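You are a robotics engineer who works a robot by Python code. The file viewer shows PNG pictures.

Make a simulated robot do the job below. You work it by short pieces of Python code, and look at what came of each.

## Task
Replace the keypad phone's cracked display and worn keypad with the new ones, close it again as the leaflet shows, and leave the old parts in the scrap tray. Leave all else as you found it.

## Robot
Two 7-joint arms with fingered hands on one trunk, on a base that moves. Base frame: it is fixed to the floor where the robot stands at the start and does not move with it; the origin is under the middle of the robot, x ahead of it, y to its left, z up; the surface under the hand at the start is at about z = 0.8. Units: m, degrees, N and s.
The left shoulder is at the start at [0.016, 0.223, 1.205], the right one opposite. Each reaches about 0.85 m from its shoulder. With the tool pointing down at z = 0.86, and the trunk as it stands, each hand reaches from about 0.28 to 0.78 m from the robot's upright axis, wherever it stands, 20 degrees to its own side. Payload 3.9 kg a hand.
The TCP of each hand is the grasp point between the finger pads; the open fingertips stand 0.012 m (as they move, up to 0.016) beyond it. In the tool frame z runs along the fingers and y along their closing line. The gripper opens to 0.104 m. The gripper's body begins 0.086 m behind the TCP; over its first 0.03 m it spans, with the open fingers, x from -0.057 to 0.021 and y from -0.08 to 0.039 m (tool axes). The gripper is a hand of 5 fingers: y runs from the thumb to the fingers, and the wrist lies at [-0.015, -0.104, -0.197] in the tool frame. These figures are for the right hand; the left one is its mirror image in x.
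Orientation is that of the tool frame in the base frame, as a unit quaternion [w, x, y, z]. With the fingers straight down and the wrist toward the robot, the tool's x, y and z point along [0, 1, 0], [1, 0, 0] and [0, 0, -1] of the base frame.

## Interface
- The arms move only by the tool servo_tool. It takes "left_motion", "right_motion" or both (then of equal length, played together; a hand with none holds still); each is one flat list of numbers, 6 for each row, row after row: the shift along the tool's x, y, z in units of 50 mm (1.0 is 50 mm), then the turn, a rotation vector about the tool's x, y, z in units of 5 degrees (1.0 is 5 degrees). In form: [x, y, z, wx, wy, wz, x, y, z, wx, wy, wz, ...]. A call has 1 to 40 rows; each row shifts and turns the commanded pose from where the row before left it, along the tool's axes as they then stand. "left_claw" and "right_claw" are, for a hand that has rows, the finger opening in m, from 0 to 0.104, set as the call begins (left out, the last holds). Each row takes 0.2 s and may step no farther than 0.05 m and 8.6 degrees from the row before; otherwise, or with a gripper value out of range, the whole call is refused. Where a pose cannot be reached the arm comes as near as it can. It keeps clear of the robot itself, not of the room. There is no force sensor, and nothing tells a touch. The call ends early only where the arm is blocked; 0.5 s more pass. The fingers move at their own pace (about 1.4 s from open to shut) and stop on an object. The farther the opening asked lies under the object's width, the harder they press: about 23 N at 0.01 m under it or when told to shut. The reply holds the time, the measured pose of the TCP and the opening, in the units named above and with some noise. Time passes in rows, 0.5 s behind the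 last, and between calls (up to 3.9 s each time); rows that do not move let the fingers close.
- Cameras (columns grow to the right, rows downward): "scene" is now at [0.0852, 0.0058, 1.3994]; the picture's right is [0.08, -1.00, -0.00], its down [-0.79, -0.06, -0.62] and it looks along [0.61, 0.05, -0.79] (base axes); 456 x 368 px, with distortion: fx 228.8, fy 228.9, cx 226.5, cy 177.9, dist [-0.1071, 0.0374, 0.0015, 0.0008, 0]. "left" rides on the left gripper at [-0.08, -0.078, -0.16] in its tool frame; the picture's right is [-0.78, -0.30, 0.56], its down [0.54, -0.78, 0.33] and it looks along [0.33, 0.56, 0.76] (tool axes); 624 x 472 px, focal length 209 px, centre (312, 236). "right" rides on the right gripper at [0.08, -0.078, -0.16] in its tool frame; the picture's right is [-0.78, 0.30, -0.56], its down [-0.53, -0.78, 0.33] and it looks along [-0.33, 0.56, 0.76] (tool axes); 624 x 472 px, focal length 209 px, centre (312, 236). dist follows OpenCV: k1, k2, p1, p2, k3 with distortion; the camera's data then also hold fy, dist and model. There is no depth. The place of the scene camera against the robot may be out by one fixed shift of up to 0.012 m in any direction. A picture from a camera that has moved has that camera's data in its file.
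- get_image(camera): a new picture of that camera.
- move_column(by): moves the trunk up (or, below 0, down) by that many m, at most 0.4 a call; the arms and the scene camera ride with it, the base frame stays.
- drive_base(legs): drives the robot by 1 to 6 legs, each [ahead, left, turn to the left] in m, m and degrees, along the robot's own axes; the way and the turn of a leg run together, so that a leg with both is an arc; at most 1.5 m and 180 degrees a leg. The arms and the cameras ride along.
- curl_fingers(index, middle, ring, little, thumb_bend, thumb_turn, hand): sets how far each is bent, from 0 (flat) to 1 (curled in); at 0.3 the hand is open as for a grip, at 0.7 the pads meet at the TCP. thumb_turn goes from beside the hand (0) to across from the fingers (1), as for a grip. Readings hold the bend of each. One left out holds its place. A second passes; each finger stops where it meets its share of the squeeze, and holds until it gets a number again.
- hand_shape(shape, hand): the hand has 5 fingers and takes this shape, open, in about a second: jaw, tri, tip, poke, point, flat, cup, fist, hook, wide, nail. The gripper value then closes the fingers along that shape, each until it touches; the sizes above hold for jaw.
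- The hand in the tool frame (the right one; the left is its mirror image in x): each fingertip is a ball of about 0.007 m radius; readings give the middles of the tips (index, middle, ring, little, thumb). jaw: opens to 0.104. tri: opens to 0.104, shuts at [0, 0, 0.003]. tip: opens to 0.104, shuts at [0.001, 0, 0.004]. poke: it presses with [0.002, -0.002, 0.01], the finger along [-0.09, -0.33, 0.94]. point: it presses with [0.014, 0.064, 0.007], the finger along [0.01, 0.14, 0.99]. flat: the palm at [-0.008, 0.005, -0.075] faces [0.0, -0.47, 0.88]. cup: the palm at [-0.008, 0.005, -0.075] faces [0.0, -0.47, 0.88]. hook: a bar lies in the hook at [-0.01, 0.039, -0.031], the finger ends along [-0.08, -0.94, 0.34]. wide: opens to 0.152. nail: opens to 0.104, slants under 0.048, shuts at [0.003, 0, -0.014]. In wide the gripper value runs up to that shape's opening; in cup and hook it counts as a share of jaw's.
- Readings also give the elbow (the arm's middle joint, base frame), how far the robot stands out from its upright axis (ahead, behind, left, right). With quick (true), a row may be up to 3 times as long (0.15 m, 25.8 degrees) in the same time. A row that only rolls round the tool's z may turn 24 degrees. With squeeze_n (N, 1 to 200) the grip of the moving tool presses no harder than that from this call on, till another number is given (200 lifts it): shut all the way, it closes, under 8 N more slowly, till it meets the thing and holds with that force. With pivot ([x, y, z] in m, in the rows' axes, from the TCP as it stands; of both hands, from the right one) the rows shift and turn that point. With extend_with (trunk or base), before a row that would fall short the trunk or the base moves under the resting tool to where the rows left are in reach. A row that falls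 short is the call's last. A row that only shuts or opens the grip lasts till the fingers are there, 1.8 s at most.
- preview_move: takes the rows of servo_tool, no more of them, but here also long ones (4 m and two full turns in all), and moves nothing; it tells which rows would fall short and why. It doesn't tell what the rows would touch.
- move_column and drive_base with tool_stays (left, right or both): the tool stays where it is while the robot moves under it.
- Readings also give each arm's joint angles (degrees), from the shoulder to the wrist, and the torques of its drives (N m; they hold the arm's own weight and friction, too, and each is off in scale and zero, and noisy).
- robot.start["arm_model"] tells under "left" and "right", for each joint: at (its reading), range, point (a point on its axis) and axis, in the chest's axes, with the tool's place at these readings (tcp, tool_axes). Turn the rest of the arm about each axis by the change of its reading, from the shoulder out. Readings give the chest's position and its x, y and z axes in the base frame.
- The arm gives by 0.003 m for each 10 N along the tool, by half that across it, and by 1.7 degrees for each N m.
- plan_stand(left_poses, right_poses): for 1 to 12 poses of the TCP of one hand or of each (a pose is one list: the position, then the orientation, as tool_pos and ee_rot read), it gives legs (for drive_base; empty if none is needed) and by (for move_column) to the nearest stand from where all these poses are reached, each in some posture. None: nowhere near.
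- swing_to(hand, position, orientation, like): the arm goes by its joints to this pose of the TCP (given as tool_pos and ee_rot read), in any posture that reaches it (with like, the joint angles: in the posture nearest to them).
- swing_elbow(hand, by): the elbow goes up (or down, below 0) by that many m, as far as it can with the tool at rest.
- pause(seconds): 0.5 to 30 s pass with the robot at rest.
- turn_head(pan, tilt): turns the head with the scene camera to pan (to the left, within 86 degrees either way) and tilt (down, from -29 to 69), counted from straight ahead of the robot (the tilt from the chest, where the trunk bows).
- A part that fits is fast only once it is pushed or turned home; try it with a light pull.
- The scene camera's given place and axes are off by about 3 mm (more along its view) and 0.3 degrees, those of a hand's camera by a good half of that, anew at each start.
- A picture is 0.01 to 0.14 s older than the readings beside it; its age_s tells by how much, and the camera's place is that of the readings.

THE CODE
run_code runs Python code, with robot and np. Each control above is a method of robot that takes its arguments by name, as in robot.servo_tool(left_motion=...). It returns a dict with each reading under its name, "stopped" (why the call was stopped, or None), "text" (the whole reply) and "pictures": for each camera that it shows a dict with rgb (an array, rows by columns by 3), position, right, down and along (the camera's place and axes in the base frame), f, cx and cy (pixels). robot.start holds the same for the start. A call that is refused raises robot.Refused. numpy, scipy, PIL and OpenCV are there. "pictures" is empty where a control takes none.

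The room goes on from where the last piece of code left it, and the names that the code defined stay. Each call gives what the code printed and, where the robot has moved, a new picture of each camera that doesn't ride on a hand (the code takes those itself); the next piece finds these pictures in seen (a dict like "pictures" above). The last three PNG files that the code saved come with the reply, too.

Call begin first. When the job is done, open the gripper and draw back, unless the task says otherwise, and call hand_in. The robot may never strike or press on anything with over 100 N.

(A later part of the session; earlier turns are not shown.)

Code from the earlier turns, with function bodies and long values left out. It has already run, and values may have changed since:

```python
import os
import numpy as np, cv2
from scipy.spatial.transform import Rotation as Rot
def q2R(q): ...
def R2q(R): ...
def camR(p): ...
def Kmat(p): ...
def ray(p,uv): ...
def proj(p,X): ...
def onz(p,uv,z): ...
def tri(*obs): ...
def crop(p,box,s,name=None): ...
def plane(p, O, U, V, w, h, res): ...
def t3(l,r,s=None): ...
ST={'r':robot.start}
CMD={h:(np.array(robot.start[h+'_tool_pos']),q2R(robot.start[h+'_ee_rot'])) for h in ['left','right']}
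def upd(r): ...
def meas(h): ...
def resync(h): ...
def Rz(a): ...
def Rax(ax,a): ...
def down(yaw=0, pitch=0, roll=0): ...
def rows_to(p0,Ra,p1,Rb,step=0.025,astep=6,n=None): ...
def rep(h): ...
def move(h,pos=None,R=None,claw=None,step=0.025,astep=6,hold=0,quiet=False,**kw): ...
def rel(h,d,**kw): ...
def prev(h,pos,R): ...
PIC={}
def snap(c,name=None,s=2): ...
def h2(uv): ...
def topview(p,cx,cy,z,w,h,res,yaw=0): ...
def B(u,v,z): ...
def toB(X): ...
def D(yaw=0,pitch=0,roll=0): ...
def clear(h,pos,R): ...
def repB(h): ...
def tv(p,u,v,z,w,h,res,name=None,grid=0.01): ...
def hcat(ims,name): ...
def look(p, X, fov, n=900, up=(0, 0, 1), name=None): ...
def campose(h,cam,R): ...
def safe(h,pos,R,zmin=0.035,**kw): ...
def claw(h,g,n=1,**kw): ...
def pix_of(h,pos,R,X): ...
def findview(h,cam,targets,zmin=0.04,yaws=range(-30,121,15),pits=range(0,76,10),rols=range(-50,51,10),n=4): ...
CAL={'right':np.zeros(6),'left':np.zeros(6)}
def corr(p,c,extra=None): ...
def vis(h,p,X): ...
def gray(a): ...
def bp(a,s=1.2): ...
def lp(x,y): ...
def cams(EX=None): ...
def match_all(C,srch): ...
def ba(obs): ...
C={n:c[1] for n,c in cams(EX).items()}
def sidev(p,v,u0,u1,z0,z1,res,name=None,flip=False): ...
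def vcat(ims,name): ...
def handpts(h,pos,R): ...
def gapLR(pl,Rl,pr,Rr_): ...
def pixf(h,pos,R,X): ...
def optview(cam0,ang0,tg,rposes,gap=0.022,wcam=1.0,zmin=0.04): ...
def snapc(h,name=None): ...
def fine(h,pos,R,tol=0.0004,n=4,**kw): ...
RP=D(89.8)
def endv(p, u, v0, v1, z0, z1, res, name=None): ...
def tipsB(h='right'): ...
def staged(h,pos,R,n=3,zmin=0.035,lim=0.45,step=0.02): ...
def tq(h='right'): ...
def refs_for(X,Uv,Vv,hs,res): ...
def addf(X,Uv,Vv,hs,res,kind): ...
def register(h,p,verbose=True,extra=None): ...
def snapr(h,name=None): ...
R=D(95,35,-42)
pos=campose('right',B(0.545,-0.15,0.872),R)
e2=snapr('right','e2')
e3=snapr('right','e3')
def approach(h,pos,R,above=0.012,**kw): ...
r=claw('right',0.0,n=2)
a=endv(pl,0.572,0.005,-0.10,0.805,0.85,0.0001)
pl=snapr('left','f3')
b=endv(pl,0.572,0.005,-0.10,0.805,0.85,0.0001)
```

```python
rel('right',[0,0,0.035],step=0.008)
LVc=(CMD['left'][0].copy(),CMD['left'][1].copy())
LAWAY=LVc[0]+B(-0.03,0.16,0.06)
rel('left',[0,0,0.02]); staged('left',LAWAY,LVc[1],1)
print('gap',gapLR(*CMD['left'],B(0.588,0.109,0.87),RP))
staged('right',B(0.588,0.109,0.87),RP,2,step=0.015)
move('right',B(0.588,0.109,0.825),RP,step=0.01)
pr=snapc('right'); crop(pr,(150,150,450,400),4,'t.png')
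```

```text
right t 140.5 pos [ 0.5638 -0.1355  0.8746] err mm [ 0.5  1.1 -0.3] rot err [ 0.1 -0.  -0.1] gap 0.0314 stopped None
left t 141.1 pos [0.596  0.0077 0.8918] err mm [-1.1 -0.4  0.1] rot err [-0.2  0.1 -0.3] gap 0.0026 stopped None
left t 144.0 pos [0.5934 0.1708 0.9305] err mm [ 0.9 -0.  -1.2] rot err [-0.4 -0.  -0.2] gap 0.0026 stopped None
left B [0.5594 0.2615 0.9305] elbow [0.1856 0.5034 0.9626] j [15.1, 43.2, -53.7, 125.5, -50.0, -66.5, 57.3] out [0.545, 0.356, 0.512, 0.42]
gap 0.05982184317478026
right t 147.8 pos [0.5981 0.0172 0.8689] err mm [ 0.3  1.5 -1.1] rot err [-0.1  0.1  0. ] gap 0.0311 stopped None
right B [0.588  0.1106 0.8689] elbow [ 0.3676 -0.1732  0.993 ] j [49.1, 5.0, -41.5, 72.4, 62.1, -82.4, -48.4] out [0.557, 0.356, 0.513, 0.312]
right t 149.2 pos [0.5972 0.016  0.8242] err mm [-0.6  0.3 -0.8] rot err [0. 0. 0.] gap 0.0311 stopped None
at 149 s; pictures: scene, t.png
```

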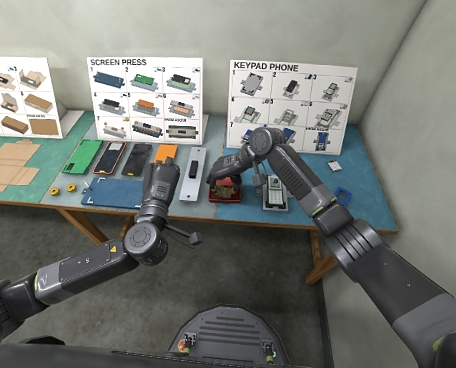

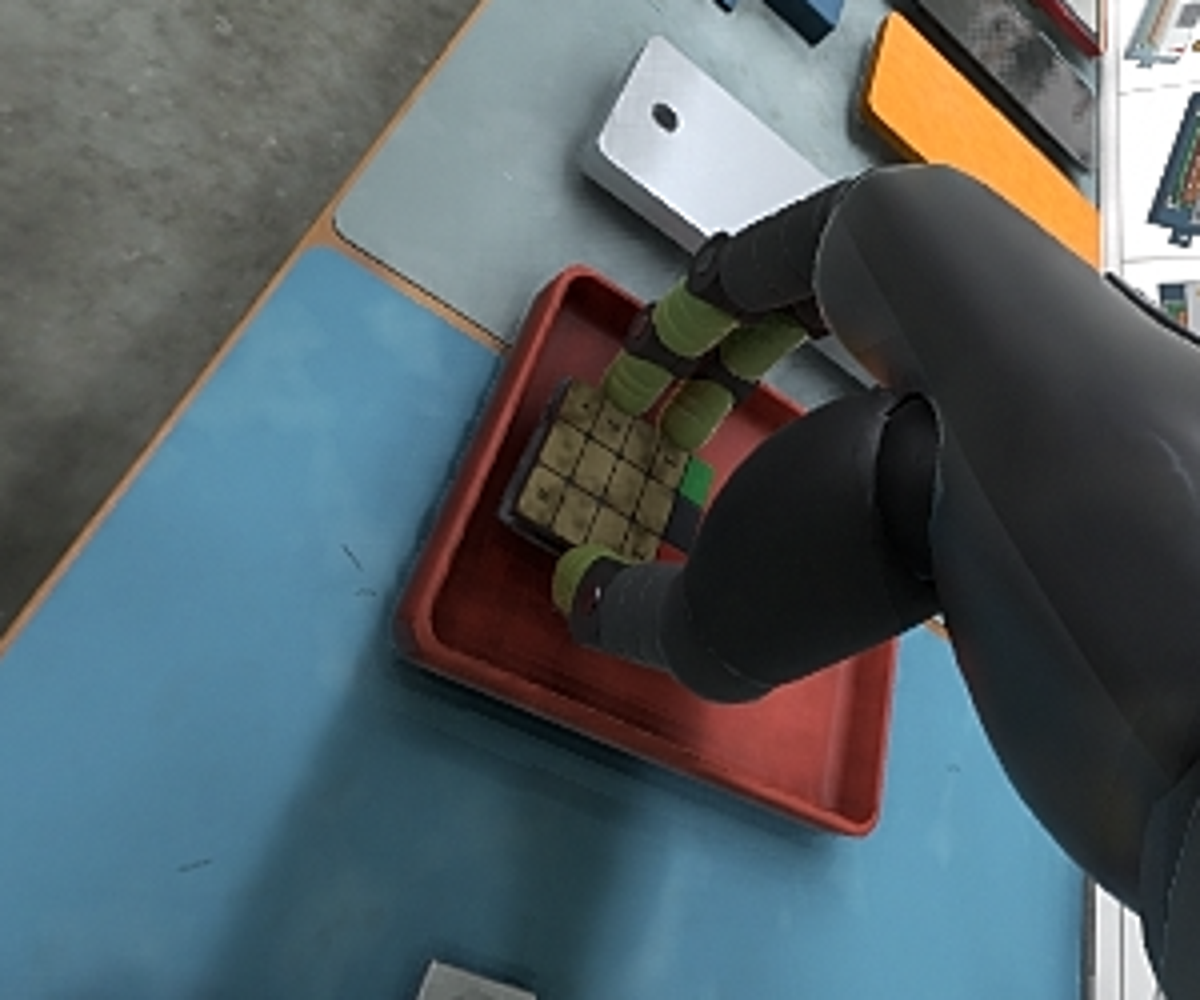

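```python
rel('right',[0,0,-0.005],step=0.003,quiet=True); print(toB(meas('right')[0]),tq())
for i in range(3):
    rel('right',[0,0,-0.0015],quiet=True); print(toB(meas('right')[0]),tq())
r=claw('right',0.043); print(r['right_finger_gap'])
rel('right',[0,0,0.055],step=0.012)
pr=snapc('right'); a=crop(pr,(150,150,450,400),3)
staged('right',B(0.62,-0.03,0.885),D(60),1)
claw('right',0.02)
staged('right',B(0.675,-0.125,0.865),D(0,10),2); g1=snapr('right','g1')
hcat([a,tv(g1,0.603,-0.0467,0.821,0.07,0.13,0.0001,grid=0.005)],'t.png')
```

```text
[0.5878 0.1089 0.82  ] [20.07 -1.57  4.9   6.58  0.72  0.78  0.  ]
[0.5877 0.1099 0.8179] [20.61 -1.93  5.09  6.37  0.74  0.73 -0.06]
[0.5877 0.1088 0.8164] [20.07 -2.42  5.03  6.44  0.66  0.69  0.  ]
[0.588  0.1101 0.8161] [19.63 -2.5   4.11  5.74  0.57  0.52  0.01]
0.0448
right t 154.0 pos [0.5965 0.0168 0.8696] err mm [-1.3  1.1 -0.9] rot err [-0.  -0.1 -0.1] gap 0.0428 stopped None
right t 156.0 pos [ 0.6079 -0.1269  0.8856] err mm [ 0.2 -0.3  0.6] rot err [ 0.2  0.2 -0.3] gap 0.0428 stopped None
right B [ 0.6203 -0.0302  0.8856] elbow [ 0.3255 -0.2599  0.9791] j [41.8, 20.7, -31.1, 87.8, 55.4, -80.1, -26.9] out [0.587, 0.356, 0.513, 0.405]
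right t 161.5 pos [ 0.6453 -0.2274  0.8631] err mm [-1.8  1.7 -1.9] rot err [-0.1 -0.  -0.5] gap 0.0196 stopped None
right B [ 0.6729 -0.1237  0.8631] elbow [ 0.2727 -0.2438  0.931 ] j [28.1, 16.5, -20.4, 95.7, 7.6, -71.3, 22.7] out [0.626, 0.356, 0.513, 0.378]
reg right n 14 med px 0.21 shift mm [ 0.4  0.  -0.8] rot [-0.1   0.05 -0.  ]
at 162 s; pictures: scene, t.png
```

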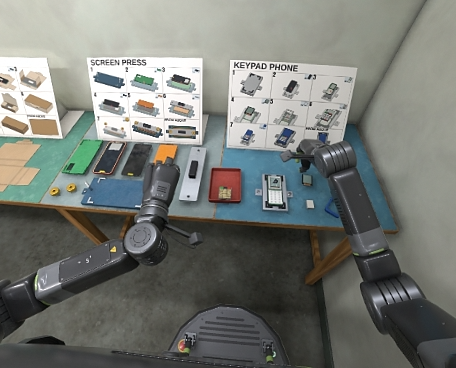

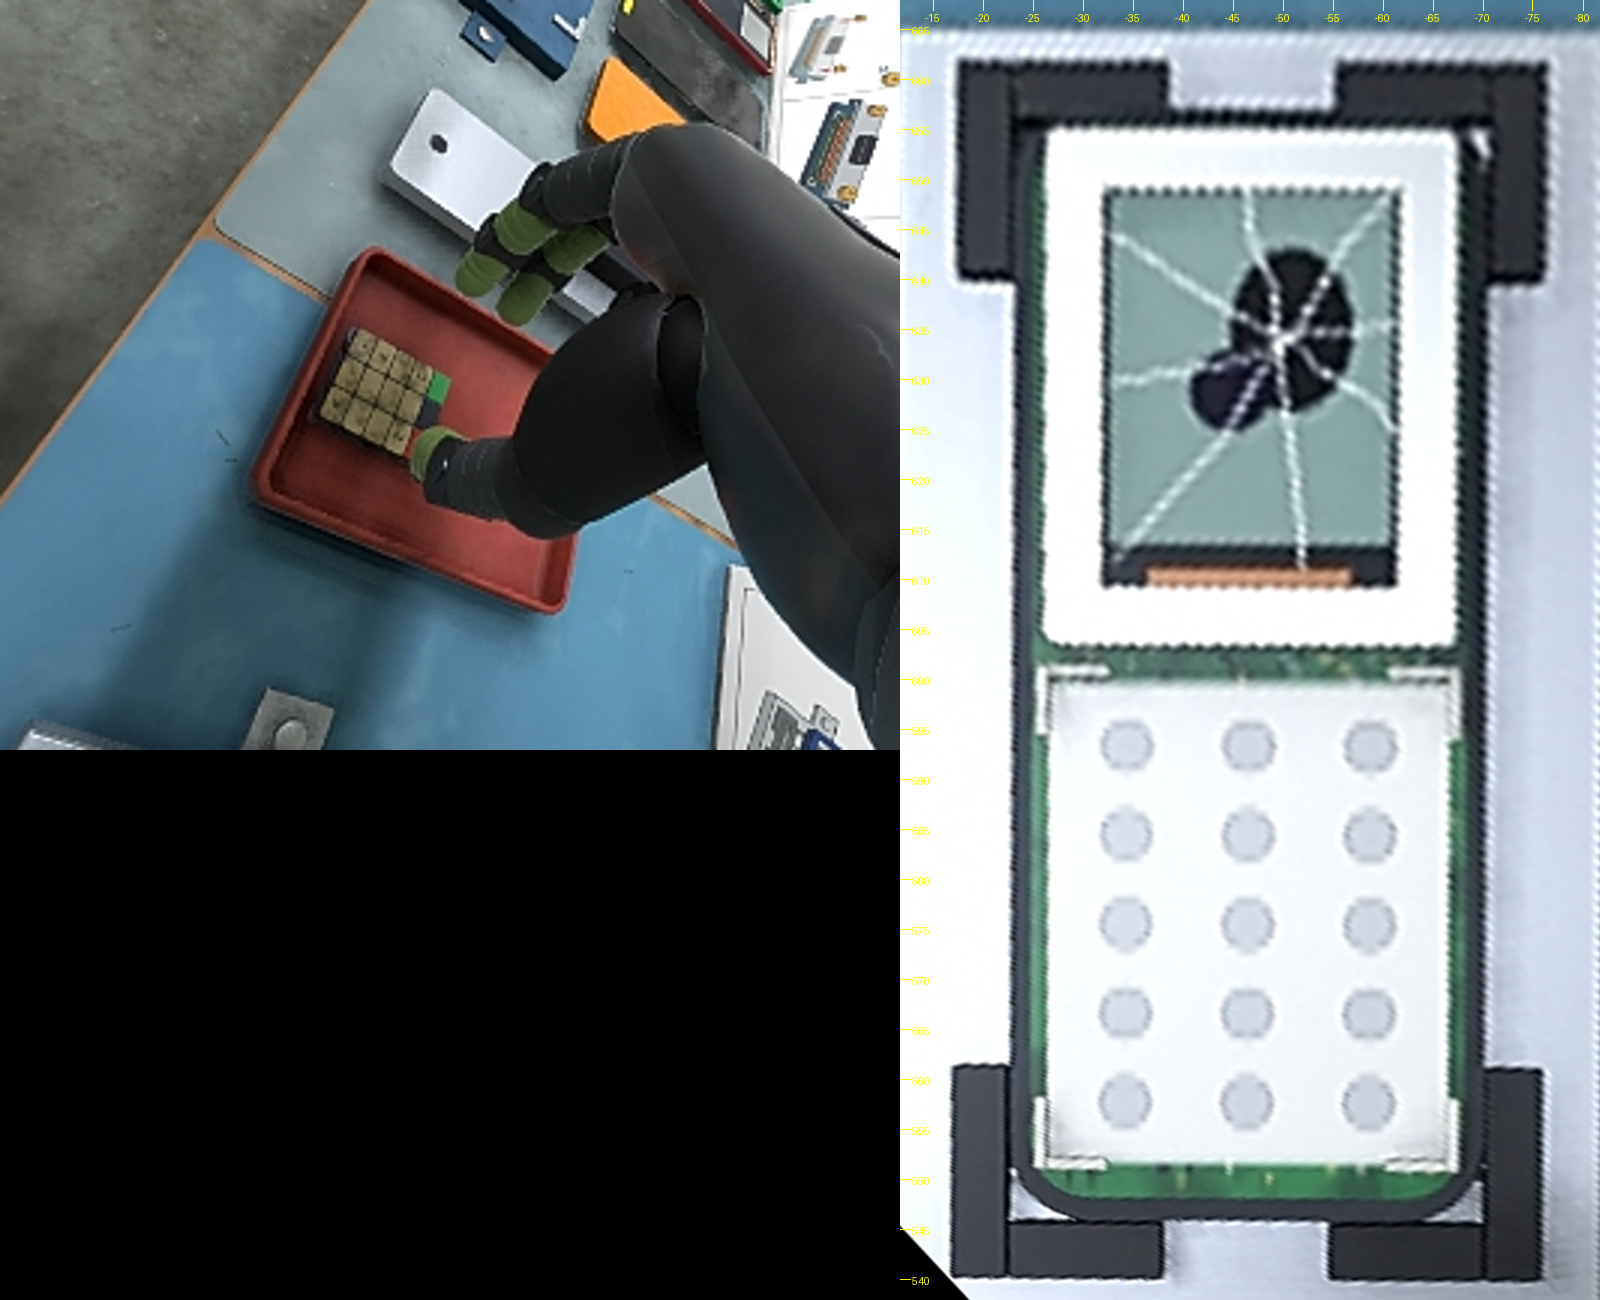

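```python
staged('left',LVc[0]+[0,0,0.02],LVc[1],1); move('left',*LVc)
staged('right',B(0.65,-0.09,0.88),D(45),2)
claw('right',0.055)
staged('right',B(0.628,-0.0468,0.875),RP,2)
approach('right',B(0.628,-0.0468,0.8300),RP)
print(tipsB()[[0,1,4]])
pl=snapr('left','h1'); endv(pl,0.624,0.005,-0.10,0.805,0.85,0.0001,'t.png')
```

```text
left t 164.3 pos [0.5953 0.008  0.8921] err mm [-1.8 -0.1  0.4] rot err [-0.3 -0.1 -0.3] gap 0.0026 stopped None
left B [0.5867 0.101  0.8921] elbow [0.2334 0.3514 0.9075] j [21.6, 14.0, -62.8, 103.1, -60.2, -70.4, 53.0] out [0.627, 0.356, 0.351, 0.379]
left t 165.1 pos [0.5951 0.0082 0.8729] err mm [-2.   0.1  1.2] rot err [-0.2 -0.1 -0.2] gap 0.0026 stopped None
right t 167.5 pos [ 0.627  -0.1895  0.8789] err mm [-0.9  1.1 -1.1] rot err [-0.  -0.3 -0. ] gap 0.0196 stopped None
right B [ 0.6489 -0.0891  0.8789] elbow [ 0.3174 -0.2772  0.979 ] j [39.9, 23.5, -26.2, 86.4, 49.4, -77.1, -19.8] out [0.611, 0.356, 0.352, 0.421]
right t 171.0 pos [ 0.6118 -0.1429  0.8744] err mm [-1.1  1.6 -0.6] rot err [-0.  -0.2 -0.2] gap 0.0538 stopped None
right B [ 0.6266 -0.0454  0.8744] elbow [ 0.3579 -0.2502  1.006 ] j [49.9, 18.6, -32.6, 69.0, 70.9, -89.0, -63.3] out [0.593, 0.356, 0.353, 0.393]
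offset [ 1.0873 -2.7282  0.9   ]
offset [-0.1731  2.0333 -5.    ]
at [ 0.6285 -0.0485  0.8282] off [ 0.5 -1.7 -1.8] rot err [ 0.01 -0.11 -0.2 ] [20.92  1.2   5.53  6.59  0.8   0.57  0.05]
[[ 0.6197 -0.0143  0.8238]
 [ 0.636  -0.0148  0.8241]
 [ 0.6278 -0.0844  0.8256]]
reg left n 9 med px 0.21 shift mm [0.2 0.7 0.2] rot [-0.02 -0.01 -0.22]
at 174 s; pictures: scene, t.png
```

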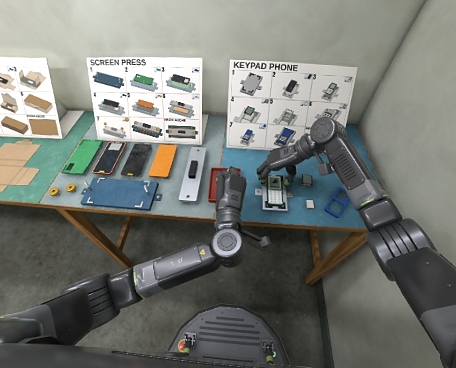

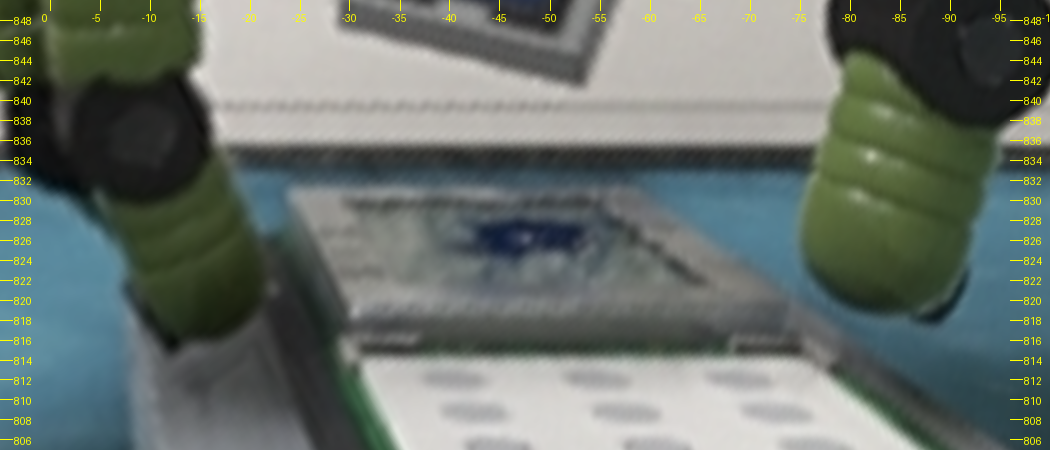

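```python
rel('right',[0,0,0.02],step=0.005)
def st(tag=''):
    p,R=meas('right'); print(tag,'cmd',np.round(toB(CMD['right'][0])*1000,1),'meas-cmd',np.round(toB(p-CMD['right'][0])*1000,1),'chest',ST['r']['chest position'],ST['r']['right_joint angles'],ST['r']['clock'])
for i in range(3):
    upd(robot.pause(seconds=1.0)); st('pause')
for i in range(2):
    move('right',quiet=True,hold=2); st('zero')
for d in [(0,0.0005,0)]*5+[(0,-0.0005,0)]*5:
    rel('right',B(*d),quiet=True); st('v')
for d in [(0,0,-0.001)]*6:
    rel('right',B(*d),quiet=True); st('z')
```

```text
right t 174.7 pos [ 0.6135 -0.1471  0.8501] err mm [-0.2 -1.2  0.3] rot err [-0.  -0.1 -0.2] gap 0.0538 stopped None
pause cmd [629.  -48.1 849.8] meas-cmd [-0.2 -1.1 -0.2] chest [0.0842, 0.0533, 1.2037] [48.7, 18.0, -33.1, 66.0, 70.1, -86.8, -66.3] 175.7
pause cmd [629.  -48.1 849.8] meas-cmd [-0.1 -1.1 -0.2] chest [0.0842, 0.0533, 1.2037] [48.7, 18.0, -33.1, 66.0, 70.1, -86.8, -66.3] 176.7
pause cmd [629.  -48.1 849.8] meas-cmd [-0.1 -1.1 -0.2] chest [0.0842, 0.0533, 1.2037] [48.7, 18.0, -33.1, 66.0, 70.1, -86.8, -66.3] 177.7
zero cmd [629.  -48.1 849.8] meas-cmd [-0.1 -1.1 -0.2] chest [0.0842, 0.0533, 1.2037] [48.7, 18.0, -33.1, 66.0, 70.1, -86.8, -66.3] 178.4
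zero cmd [629.  -48.1 849.8] meas-cmd [-0.1 -1.1 -0.2] chest [0.0842, 0.0533, 1.2037] [48.7, 18.0, -33.1, 66.0, 70.1, -86.8, -66.3] 179.1
v cmd [629.  -47.6 849.8] meas-cmd [-1.8  0.8 -0.6] chest [0.0842, 0.0533, 1.2037] [48.7, 18.0, -33.1, 66.1, 70.1, -86.8, -66.1] 179.9
v cmd [629.  -47.1 849.8] meas-cmd [-1.9  0.8 -0.8] chest [0.0842, 0.0533, 1.2037] [48.6, 17.9, -33.1, 66.2, 70.0, -86.8, -66.1] 180.4
v cmd [629.  -46.6 849.8] meas-cmd [-1.4 -1.5 -0.3] chest [0.0842, 0.0533, 1.2037] [48.6, 17.9, -33.1, 66.2, 70.0, -86.8, -66.1] 180.6
v cmd [629.  -46.1 849.8] meas-cmd [-0.3 -0.6 -0.8] chest [0.0842, 0.0533, 1.2037] [48.8, 17.8, -33.2, 66.0, 70.0, -86.8, -66.1] 181.3
v cmd [629.  -45.6 849.8] meas-cmd [-0.4 -0.6 -0.8] chest [0.0842, 0.0533, 1.2037] [48.8, 17.7, -33.2, 66.0, 69.9, -86.7, -66.0] 182.0
v cmd [629.  -46.1 849.8] meas-cmd [-0.5 -0.1 -0.9] chest [0.0842, 0.0533, 1.2037] [48.8, 17.7, -33.2, 66.0, 69.9, -86.7, -66.0] 182.2
v cmd [629.  -46.6 849.8] meas-cmd [-0.5 -0.6 -1.3] chest [0.0842, 0.0533, 1.2037] [48.7, 17.8, -33.2, 66.0, 70.0, -86.7, -66.1] 182.7
v cmd [629.  -47.1 849.8] meas-cmd [-1.5  1.3 -1.5] chest [0.0842, 0.0533, 1.2037] [48.7, 17.9, -33.2, 66.0, 70.0, -86.7, -66.2] 183.2
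v cmd [629.  -47.6 849.8] meas-cmd [ 0.2  0.3 -1. ] chest [0.0842, 0.0533, 1.2037] [48.7, 17.9, -33.1, 66.1, 70.1, -86.8, -66.1] 183.9
v cmd [629.  -48.1 849.8] meas-cmd [ 0.3  0.3 -1.1] chest [0.0842, 0.0533, 1.2037] [48.7, 18.0, -33.1, 66.1, 70.1, -86.8, -66.2] 184.2
z cmd [629.  -48.1 848.8] meas-cmd [-1.5  0.3 -0.4] chest [0.0842, 0.0533, 1.2037] [48.6, 18.0, -33.1, 66.0, 70.1, -86.8, -66.4] 184.7
z cmd [629.  -48.1 847.8] meas-cmd [-1.   0.7 -0.2] chest [0.0842, 0.0533, 1.2037] [48.5, 18.0, -33.1, 66.0, 70.0, -86.7, -66.3] 185.8
z cmd [629.  -48.1 846.8] meas-cmd [-1.   0.7  0.9] chest [0.0842, 0.0533, 1.2037] [48.5, 17.9, -33.1, 66.0, 70.0, -86.7, -66.3] 186.1
z cmd [629.  -48.1 845.8] meas-cmd [-1.8  1.   1.1] chest [0.0842, 0.0533, 1.2037] [48.4, 17.9, -33.2, 66.0, 70.0, -86.5, -66.4] 186.7
z cmd [629.  -48.1 844.8] meas-cmd [-2.3 -0.4 -1.1] chest [0.0842, 0.0533, 1.2037] [48.3, 17.9, -33.2, 65.9, 69.9, -86.4, -66.5] 187.3
z cmd [629.  -48.1 843.8] meas-cmd [-2.3 -0.4 -0.1] chest [0.0842, 0.0533, 1.2037] [48.3, 17.9, -33.2, 65.9, 69.9, -86.4, -66.5] 187.5
at 188 s; pictures: scene
```

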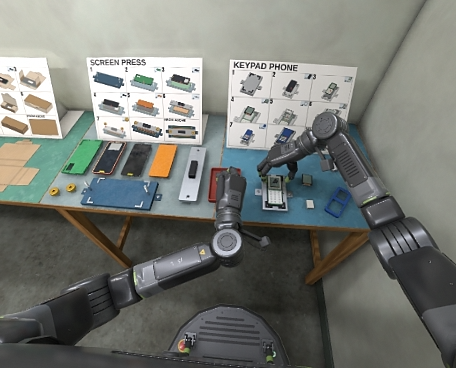

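```python
CMD['right']=(CMD['right'][0]+B(-0.0009,0.0005,-0.0003),CMD['right'][1])
CMD['left']=(CMD['left'][0]+np.array([-0.0005,-0.0003,0.0004]),CMD['left'][1])
upd(robot.pause(seconds=0.5))
MOUNT={}
for h in ['left','right']:
    p=snap(h); pm,Rm=meas(h)
    MOUNT[h]=(Rm.T@(np.array(p['position'])-pm),Rm.T@camR(p)); print(h,MOUNT[h][0],MOUNT[h][1].T)
def snapc(h,name=None):
    p=dict(snap(h)); pc,Rc=CMD[h]; Rm=Rc@MOUNT[h][1]
    p['read_position']=np.array(p['position']); p['read_R']=camR(p); p['cmd']=(pc.copy(),Rc.copy())
    p['position']=pc+Rc@MOUNT[h][0]; p['right'],p['down'],p['along']=Rm[:,0],Rm[:,1],Rm[:,2]
    p=corr(p,CAL[h])
    if name: PIC[name]=p
    return p
def go(pos,R=None,step=0.004,hold=2,**kw):
    move('right',pos,R,step=step,hold=hold,quiet=True,**kw)
    p,Rm=meas('right'); print('cmd',np.round(toB(CMD['right'][0])*1000,1),'read-cmd',np.round(toB(p-CMD['right'][0])*1000,1),'gap',ST['r']['right_finger_gap'],'tq',tq())
def nudge(du=0,dv=0,dz=0,dyaw=0,**kw): go(CMD['right'][0]+B(du,dv,dz)/1000,Rz(dyaw)@CMD['right'][1],**kw)
go(B(0.628,-0.0468,0.8302),RP)
pr=snapr('right','h2r'); pl=snapr('left','h2'); a=endv(pl,0.624,0.005,-0.10,0.805,0.85,0.0001)
r=claw('right',0.0,squeeze_n=10); r=claw('right',0.0,n=2); print(r['right_finger_gap'],tq(),np.array(r['right_fingertips'])[[0,1,4]])
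pl=snapr('left','h3'); b=endv(pl,0.624,0.005,-0.10,0.805,0.85,0.0001)
pr=snapr('right','h3r')
vcat([a,b],'t.png')
```

```text
left [-0.0807 -0.0785 -0.1595] [[-0.7746 -0.2973  0.5582]
 [ 0.537  -0.7754  0.3322]
 [ 0.3341  0.5571  0.7603]]
right [ 0.0803 -0.0767 -0.1608] [[-0.7763  0.2971 -0.5559]
 [-0.5344 -0.7778  0.3307]
 [-0.3342  0.5539  0.7626]]
cmd [628.  -46.8 830.2] read-cmd [ 0.1  1.2 -1.3] gap 0.0538 tq [22.19  0.23  5.69  5.61  0.89  0.46 -0.09]
reg right n 4 med px 0.41 shift mm [-0.4 -0.3 -0.3] rot [-0.04 -0.1   0.09]
reg left n 9 med px 0.20 shift mm [-0.8  1.2  0.5] rot [ 0.11  0.1  -0.49]
0.0287 [16.4   1.78  3.44  2.73 -0.67 -0.25 -0.26] [[ 0.0081  0.0185  0.0042]
 [-0.0091  0.0214  0.0023]
 [ 0.0004 -0.0197  0.0016]]
reg left n 9 med px 0.26 shift mm [-1.2  1.5  0.5] rot [ 0.13  0.02 -0.51]
reg right n 4 med px 0.33 shift mm [-0.   0.5  1.1] rot [0.16 0.04 0.02]
at 192 s; pictures: scene, t.png
```

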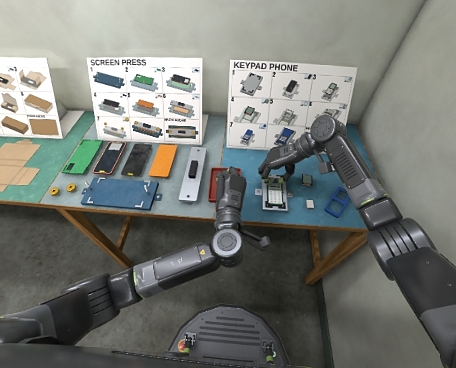

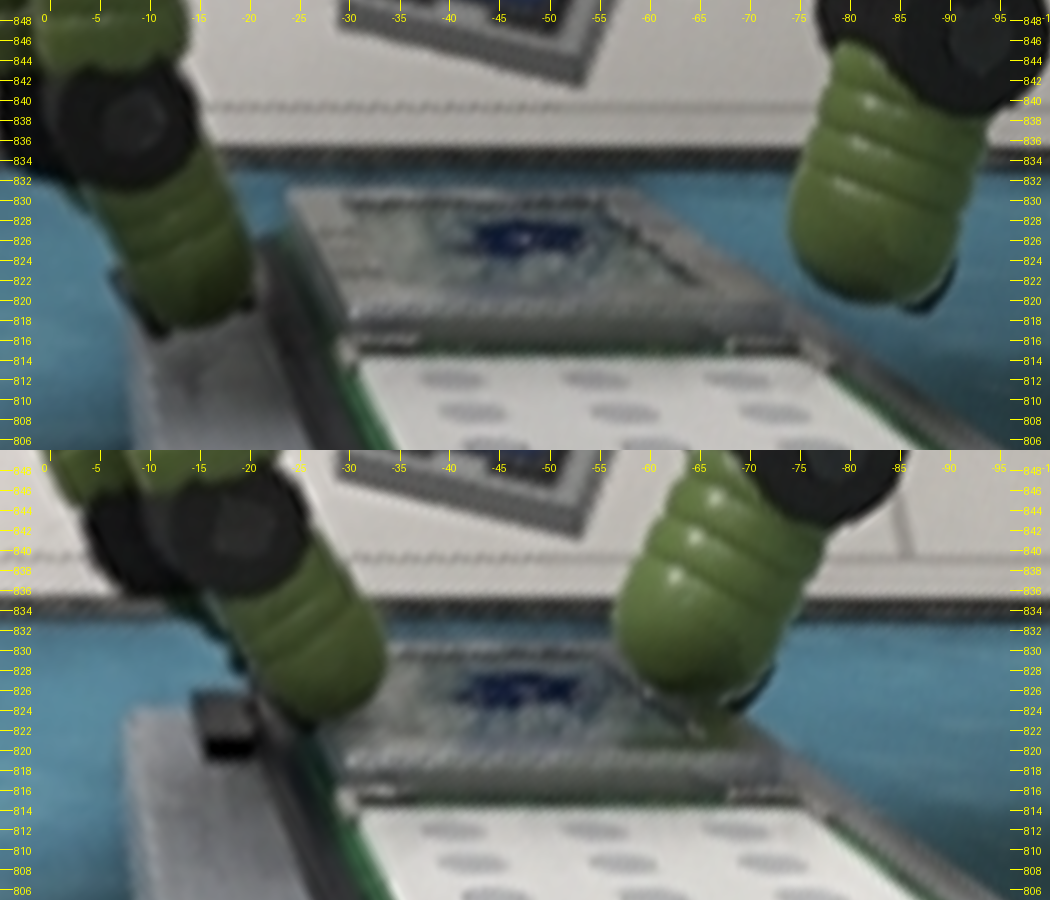

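```python
a=look(PIC['h3r'],B(0.628,-0.0468,0.825),(0.09,0.07),800)
nudge(dz=1.5,hold=0)
r=claw('right',0.055); print(r['right_finger_gap'],tq())
nudge(dz=32,step=0.008)
go(B(0.56,-0.04,0.865),step=0.015)
upd(robot.hand_shape(shape='nail',hand='right'))
ims=[]
for g in [0.052,0.047,0.040,0.030]:
    r=claw('right',g,n=1,squeeze_n=5); r=claw('right',g,n=2); print(g,r['right_finger_gap'],np.array(r['right_fingertips'])[[0,4]].ravel())
    pl=snapr('left'); ims.append(endv(pl,0.56,0.005,-0.085,0.86,0.90,0.000125))
vcat([hcat(ims[:2],'x.png'),hcat(ims[2:],'x.png')],'t.png'); a.save('t2.png'); os.remove('x.png')
```

```text
cmd [628.  -46.8 831.7] read-cmd [1.6 2.4 4. ] gap 0.0297 tq [18.23  1.98  3.56  3.93 -0.54 -0.36 -0.14]
0.055 [21.23  0.5   5.54  6.21  0.91  0.47 -0.03]
cmd [628.  -46.8 863.7] read-cmd [-0.8  1.5  0.4] gap 0.0553 tq [21.77  0.19  5.68  5.82  0.94  0.53 -0.05]
cmd [560. -40. 865.] read-cmd [-0.1  0.2  0. ] gap 0.0553 tq [19.11  0.48  6.26  5.37  0.91  0.53 -0.06]
0.052 0.0519 [ 0.      0.0333 -0.0117  0.0004 -0.0335 -0.0117]
reg left n 11 med px 0.15 shift mm [-1.   1.1  0.6] rot [ 0.1   0.1  -0.53]
0.047 0.0461 [ 0.001   0.0313 -0.013   0.0012 -0.0316 -0.0139]
reg left n 11 med px 0.15 shift mm [-1.   1.1  0.6] rot [ 0.11  0.1  -0.53]
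0.04 0.0404 [ 0.0018  0.0269 -0.0139  0.0004 -0.0278 -0.0152]
reg left n 10 med px 0.15 shift mm [-1.   1.   0.5] rot [ 0.11  0.08 -0.51]
0.03 0.0307 [ 0.0021  0.022  -0.0144  0.0018 -0.0234 -0.0145]
reg left n 10 med px 0.14 shift mm [-1.   1.   0.5] rot [ 0.11  0.08 -0.5 ]
at 204 s; pictures: scene, t.png, t2.png
```

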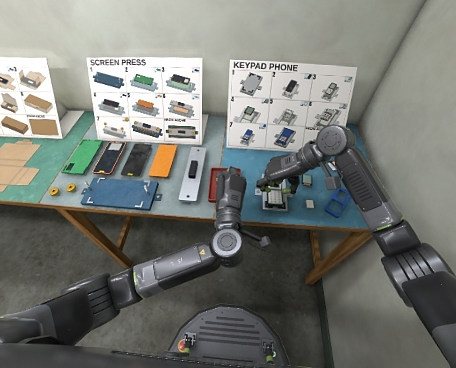

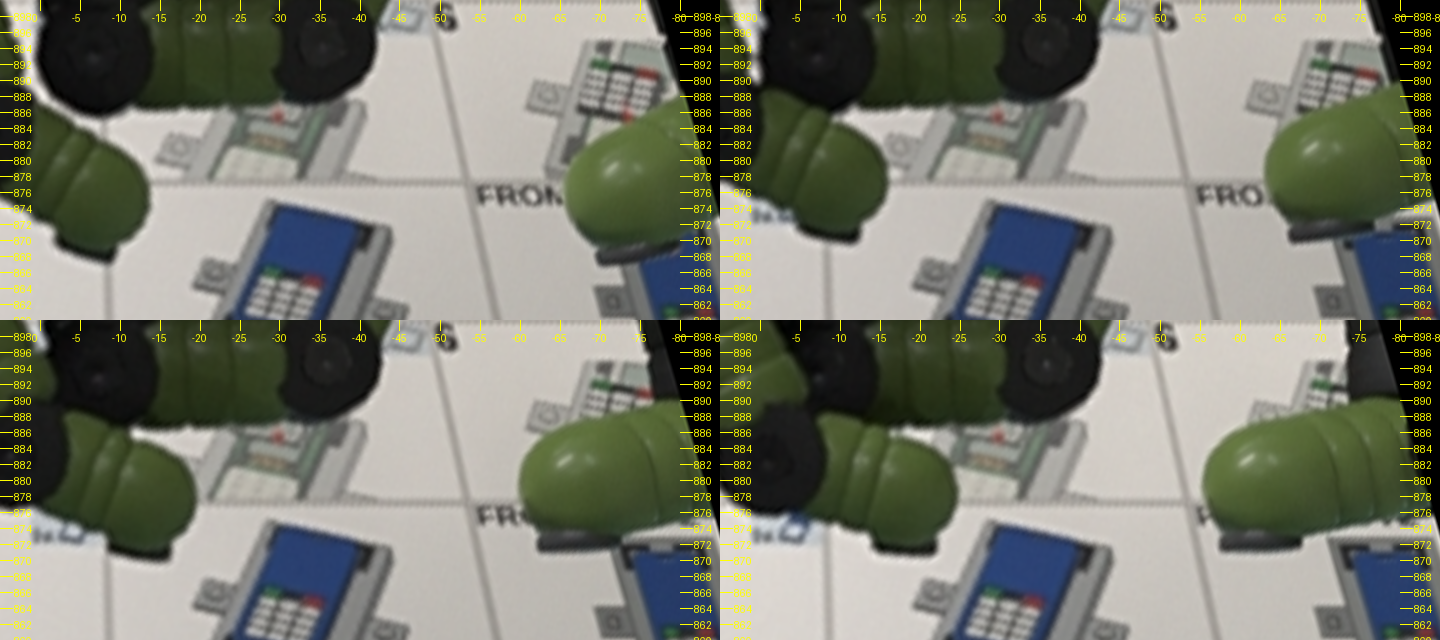

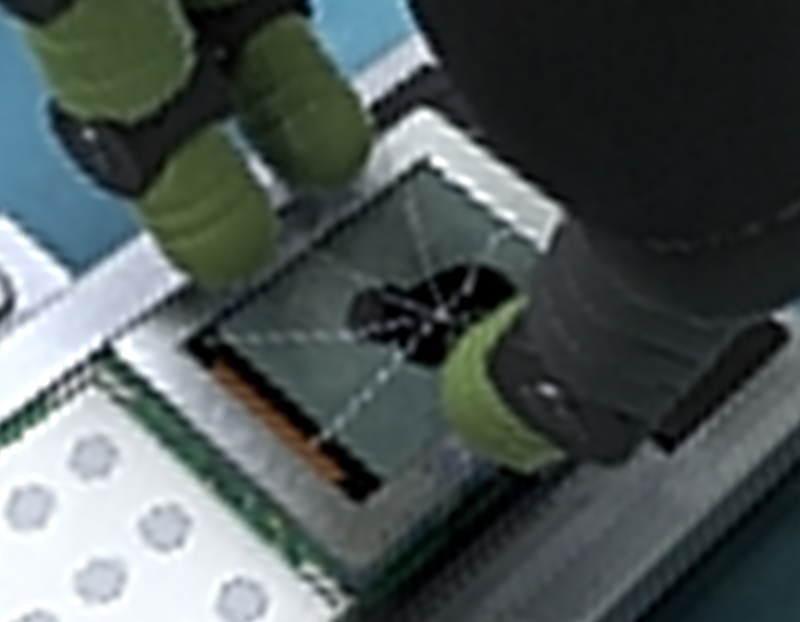

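```python
upd(robot.hand_shape(shape='tri',hand='right'))
claw('right',0.047,n=4)
go(B(0.628,-0.0468,0.85),RP,step=0.015)
go(B(0.628,-0.0468,0.8296),RP)
pl=snapr('left','h4'); a=endv(pl,0.624,0.0,-0.095,0.81,0.845,0.00008)
r=claw('right',0.0385,squeeze_n=5); r=claw('right',0.0385,n=3); print(r['right_finger_gap'],tq(),np.array(r['right_fingertips'])[[0,1,4]])
pl=snapr('left','h5'); b=endv(pl,0.624,0.0,-0.095,0.81,0.845,0.00008)
pr=snapr('right','h5r')
vcat([a,b],'t.png')
```

```text
cmd [628.  -46.8 850. ] read-cmd [-0.1 -0.2 -0.7] gap 0.0475 tq [20.55  0.73  5.84  6.23  0.75  0.62  0.04]
cmd [628.  -46.8 829.6] read-cmd [-0.2  0.4  0.8] gap 0.0475 tq [21.64  0.75  5.76  5.69  0.94  0.44 -0.09]
reg left n 9 med px 0.22 shift mm [-0.7  1.1  0.3] rot [ 0.12  0.07 -0.5 ]
0.0382 [19.89  1.14  4.98  4.99  0.33  0.04 -0.05] [[ 0.0091  0.0258  0.0041]
 [-0.009   0.027   0.0045]
 [ 0.0002 -0.0256  0.0034]]
reg left n 9 med px 0.20 shift mm [-0.9  1.2  0.5] rot [ 0.07  0.06 -0.5 ]
reg right n 6 med px 0.44 shift mm [-0.2 -0.4  0.1] rot [ 0.22 -0.15 -0.16]
at 213 s; pictures: scene, t.png
```

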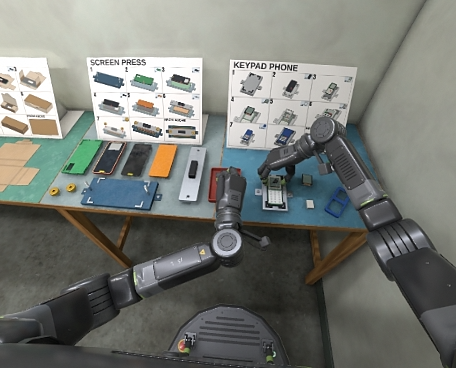

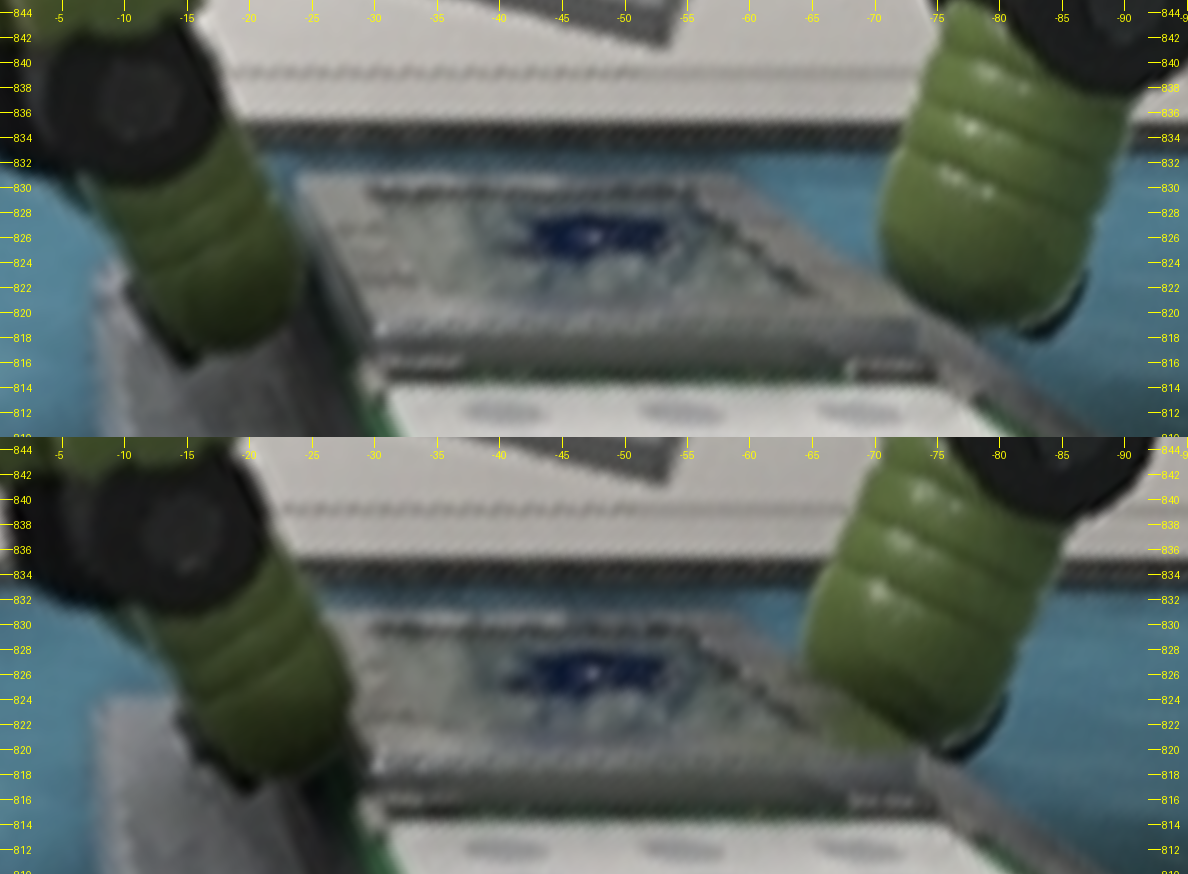

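```python
nudge(dz=4,step=0.001)
print(np.array(ST['r']['right_fingertips'])[[0,1,4]])
pl=snapr('left','h6'); b=endv(pl,0.624,0.0,-0.095,0.81,0.845,0.00008)
pr=snapr('right','h6r')
vcat([b,look(pr,B(0.628,-0.0468,0.825),(0.09,0.06),900)],'t.png')
```

```text
cmd [628.  -46.8 833.6] read-cmd [ 0.3 -0.2  0. ] gap 0.0398 tq [21.53  0.71  5.63  5.75  0.73  0.33 -0.05]
[[ 0.0076  0.0256  0.0039]
 [-0.0089  0.0266  0.0039]
 [-0.0001 -0.0266  0.0031]]
reg left n 9 med px 0.20 shift mm [-0.9  1.2  0.5] rot [ 0.1  0.1 -0.5]
reg right n 6 med px 0.66 shift mm [-0.1 -0.7 -0.4] rot [-0.07 -0.1  -0.02]
at 215 s; pictures: scene, t.png
```

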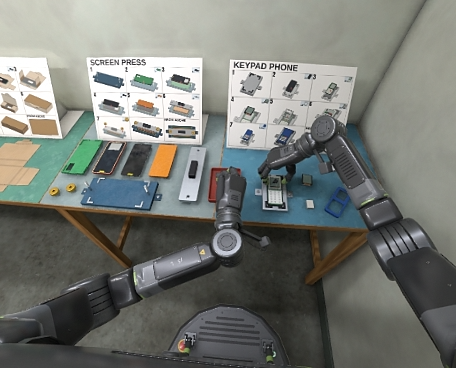

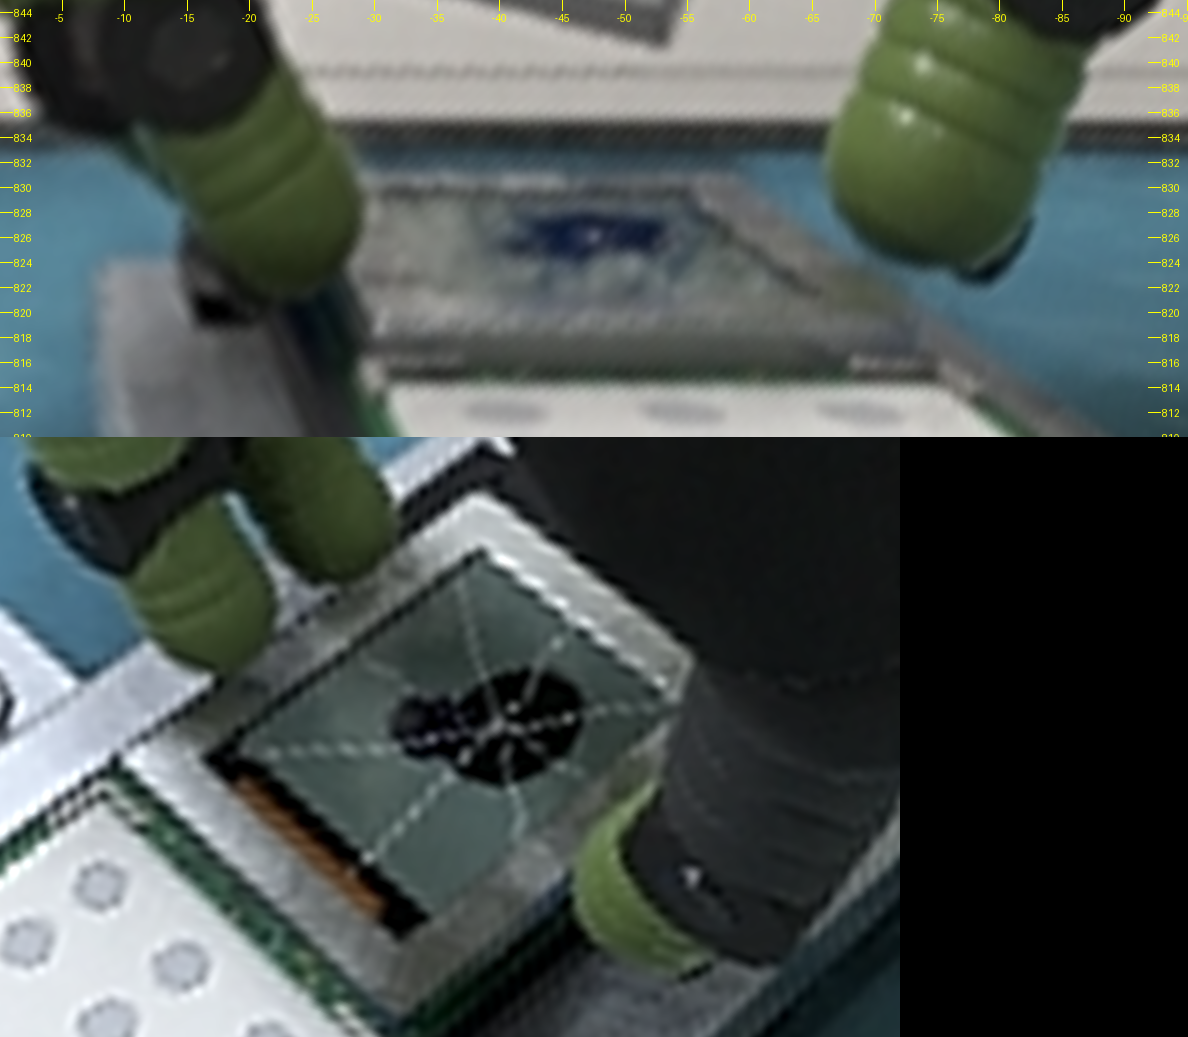

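```python
claw('right',0.046)
nudge(dz=20,step=0.007)
upd(robot.hand_shape(shape='nail',hand='right'))
claw('right',0.045,n=6)
go(B(0.6292,-0.0472,0.826),RP,step=0.007)
go(B(0.6292,-0.0472,0.8165),RP,step=0.002)
print(np.array(ST['r']['right_fingertips'])[[0,4]])
pl=snapr('left','h7'); b=endv(pl,0.628,0.005,-0.10,0.81,0.845,0.00008)
pr=snapr('right','h7r')
vcat([b,look(pr,B(0.628,-0.0468,0.825),(0.10,0.07),1000)],'t.png')
```

```text
cmd [628.  -46.8 853.6] read-cmd [-1.   1.   0.6] gap 0.0451 tq [22.24  0.54  5.85  5.38  0.92  0.39 -0.03]
cmd [629.2 -47.2 826. ] read-cmd [-1.3  0.5 -0.5] gap 0.0453 tq [21.06  0.43  5.47  6.44  0.83  0.46  0.  ]
cmd [629.2 -47.2 816.5] read-cmd [-0.9 -0.1  0.7] gap 0.0453 tq [21.12  0.32  5.58  6.29  0.89  0.34  0.  ]
[[ 0.0009  0.0299 -0.014 ]
 [ 0.0017 -0.0296 -0.0148]]
reg left n 8 med px 0.36 shift mm [-0.7  0.9  0.5] rot [ 0.06  0.1  -0.5 ]
reg right n 5 med px 0.39 shift mm [-0.2 -0.3 -1.2] rot [ 0.07 -0.14 -0.15]
at 223 s; pictures: scene, t.png
```

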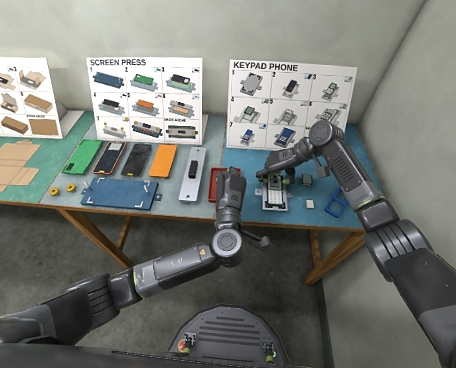

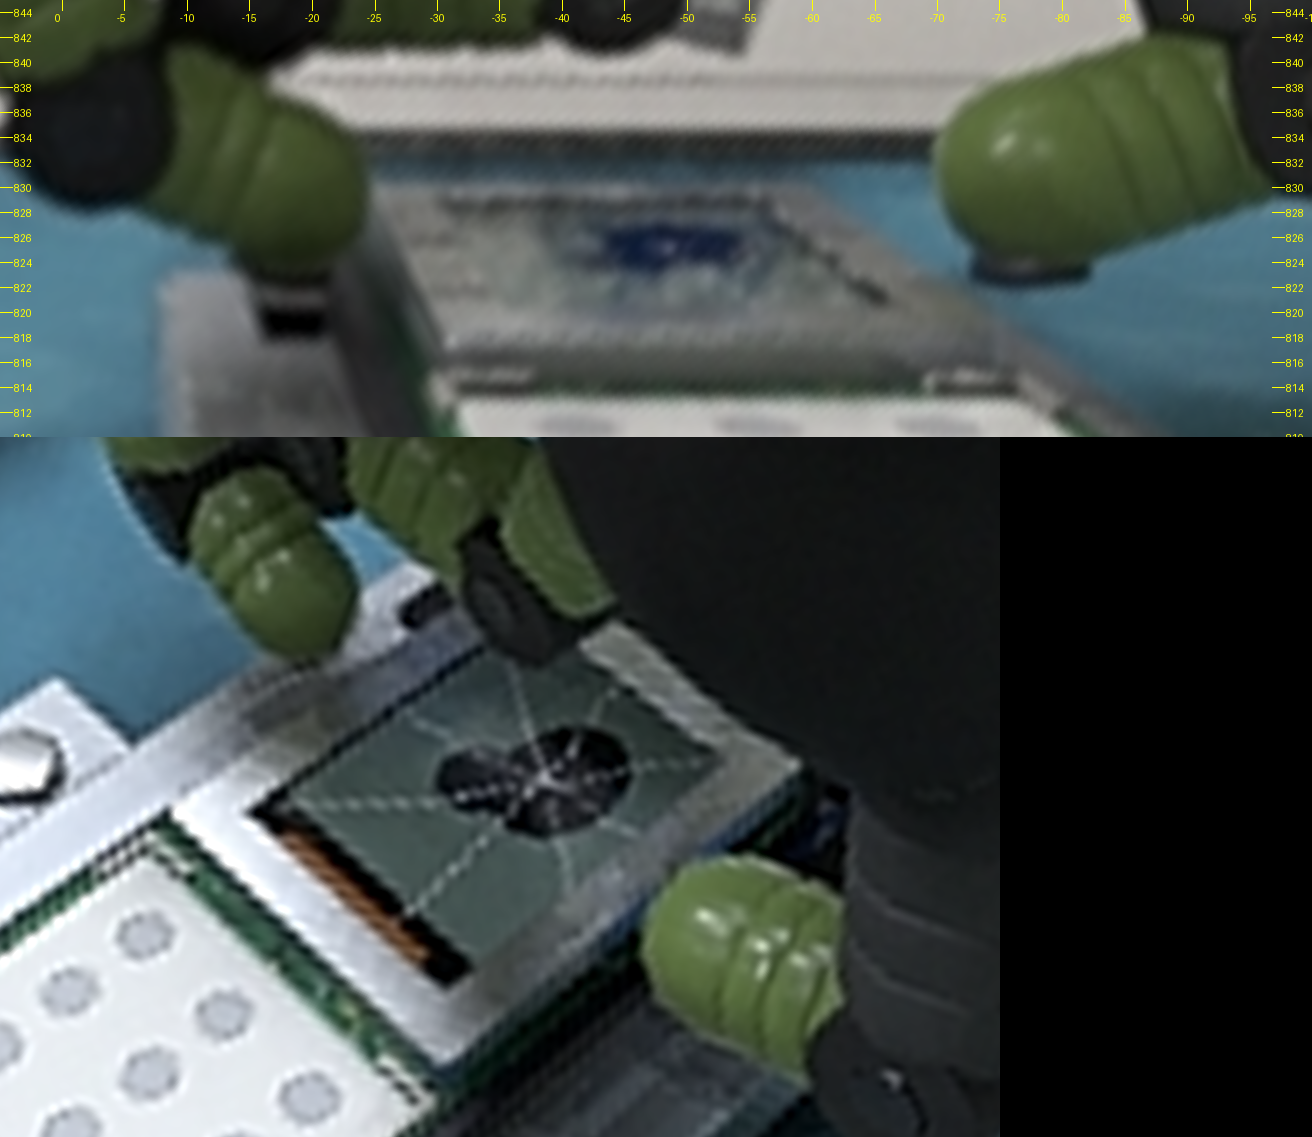

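```python
nudge(dz=-1.1,dv=0.3)
r=claw('right',0.0,squeeze_n=6); r=claw('right',0.0,n=3); print(r['right_finger_gap'],tq(),np.array(r['right_fingertips'])[[0,4]])
pl=snapr('left','h8'); b=endv(pl,0.628,0.005,-0.10,0.81,0.845,0.00008)
pr=snapr('right','h8r')
vcat([b,look(pr,B(0.628,-0.0468,0.825),(0.10,0.07),1000)],'t.png')
```

```text
cmd [629.2 -46.9 815.4] read-cmd [-0.9 -0.2 -0.4] gap 0.0453 tq [21.31  0.12  5.37  6.43  0.88  0.34  0.02]
0.0366 [20.63 -0.11  4.76  5.86  1.07  0.32 -0.05] [[ 0.002   0.0261 -0.0141]
 [ 0.002  -0.024  -0.0145]]
reg left n 8 med px 0.30 shift mm [-0.6  0.8  0.5] rot [ 0.06  0.09 -0.48]
reg right n 4 med px 0.31 shift mm [-0.3 -0.7 -0.8] rot [-0.05 -0.13 -0.01]
at 226 s; pictures: scene, t.png
```

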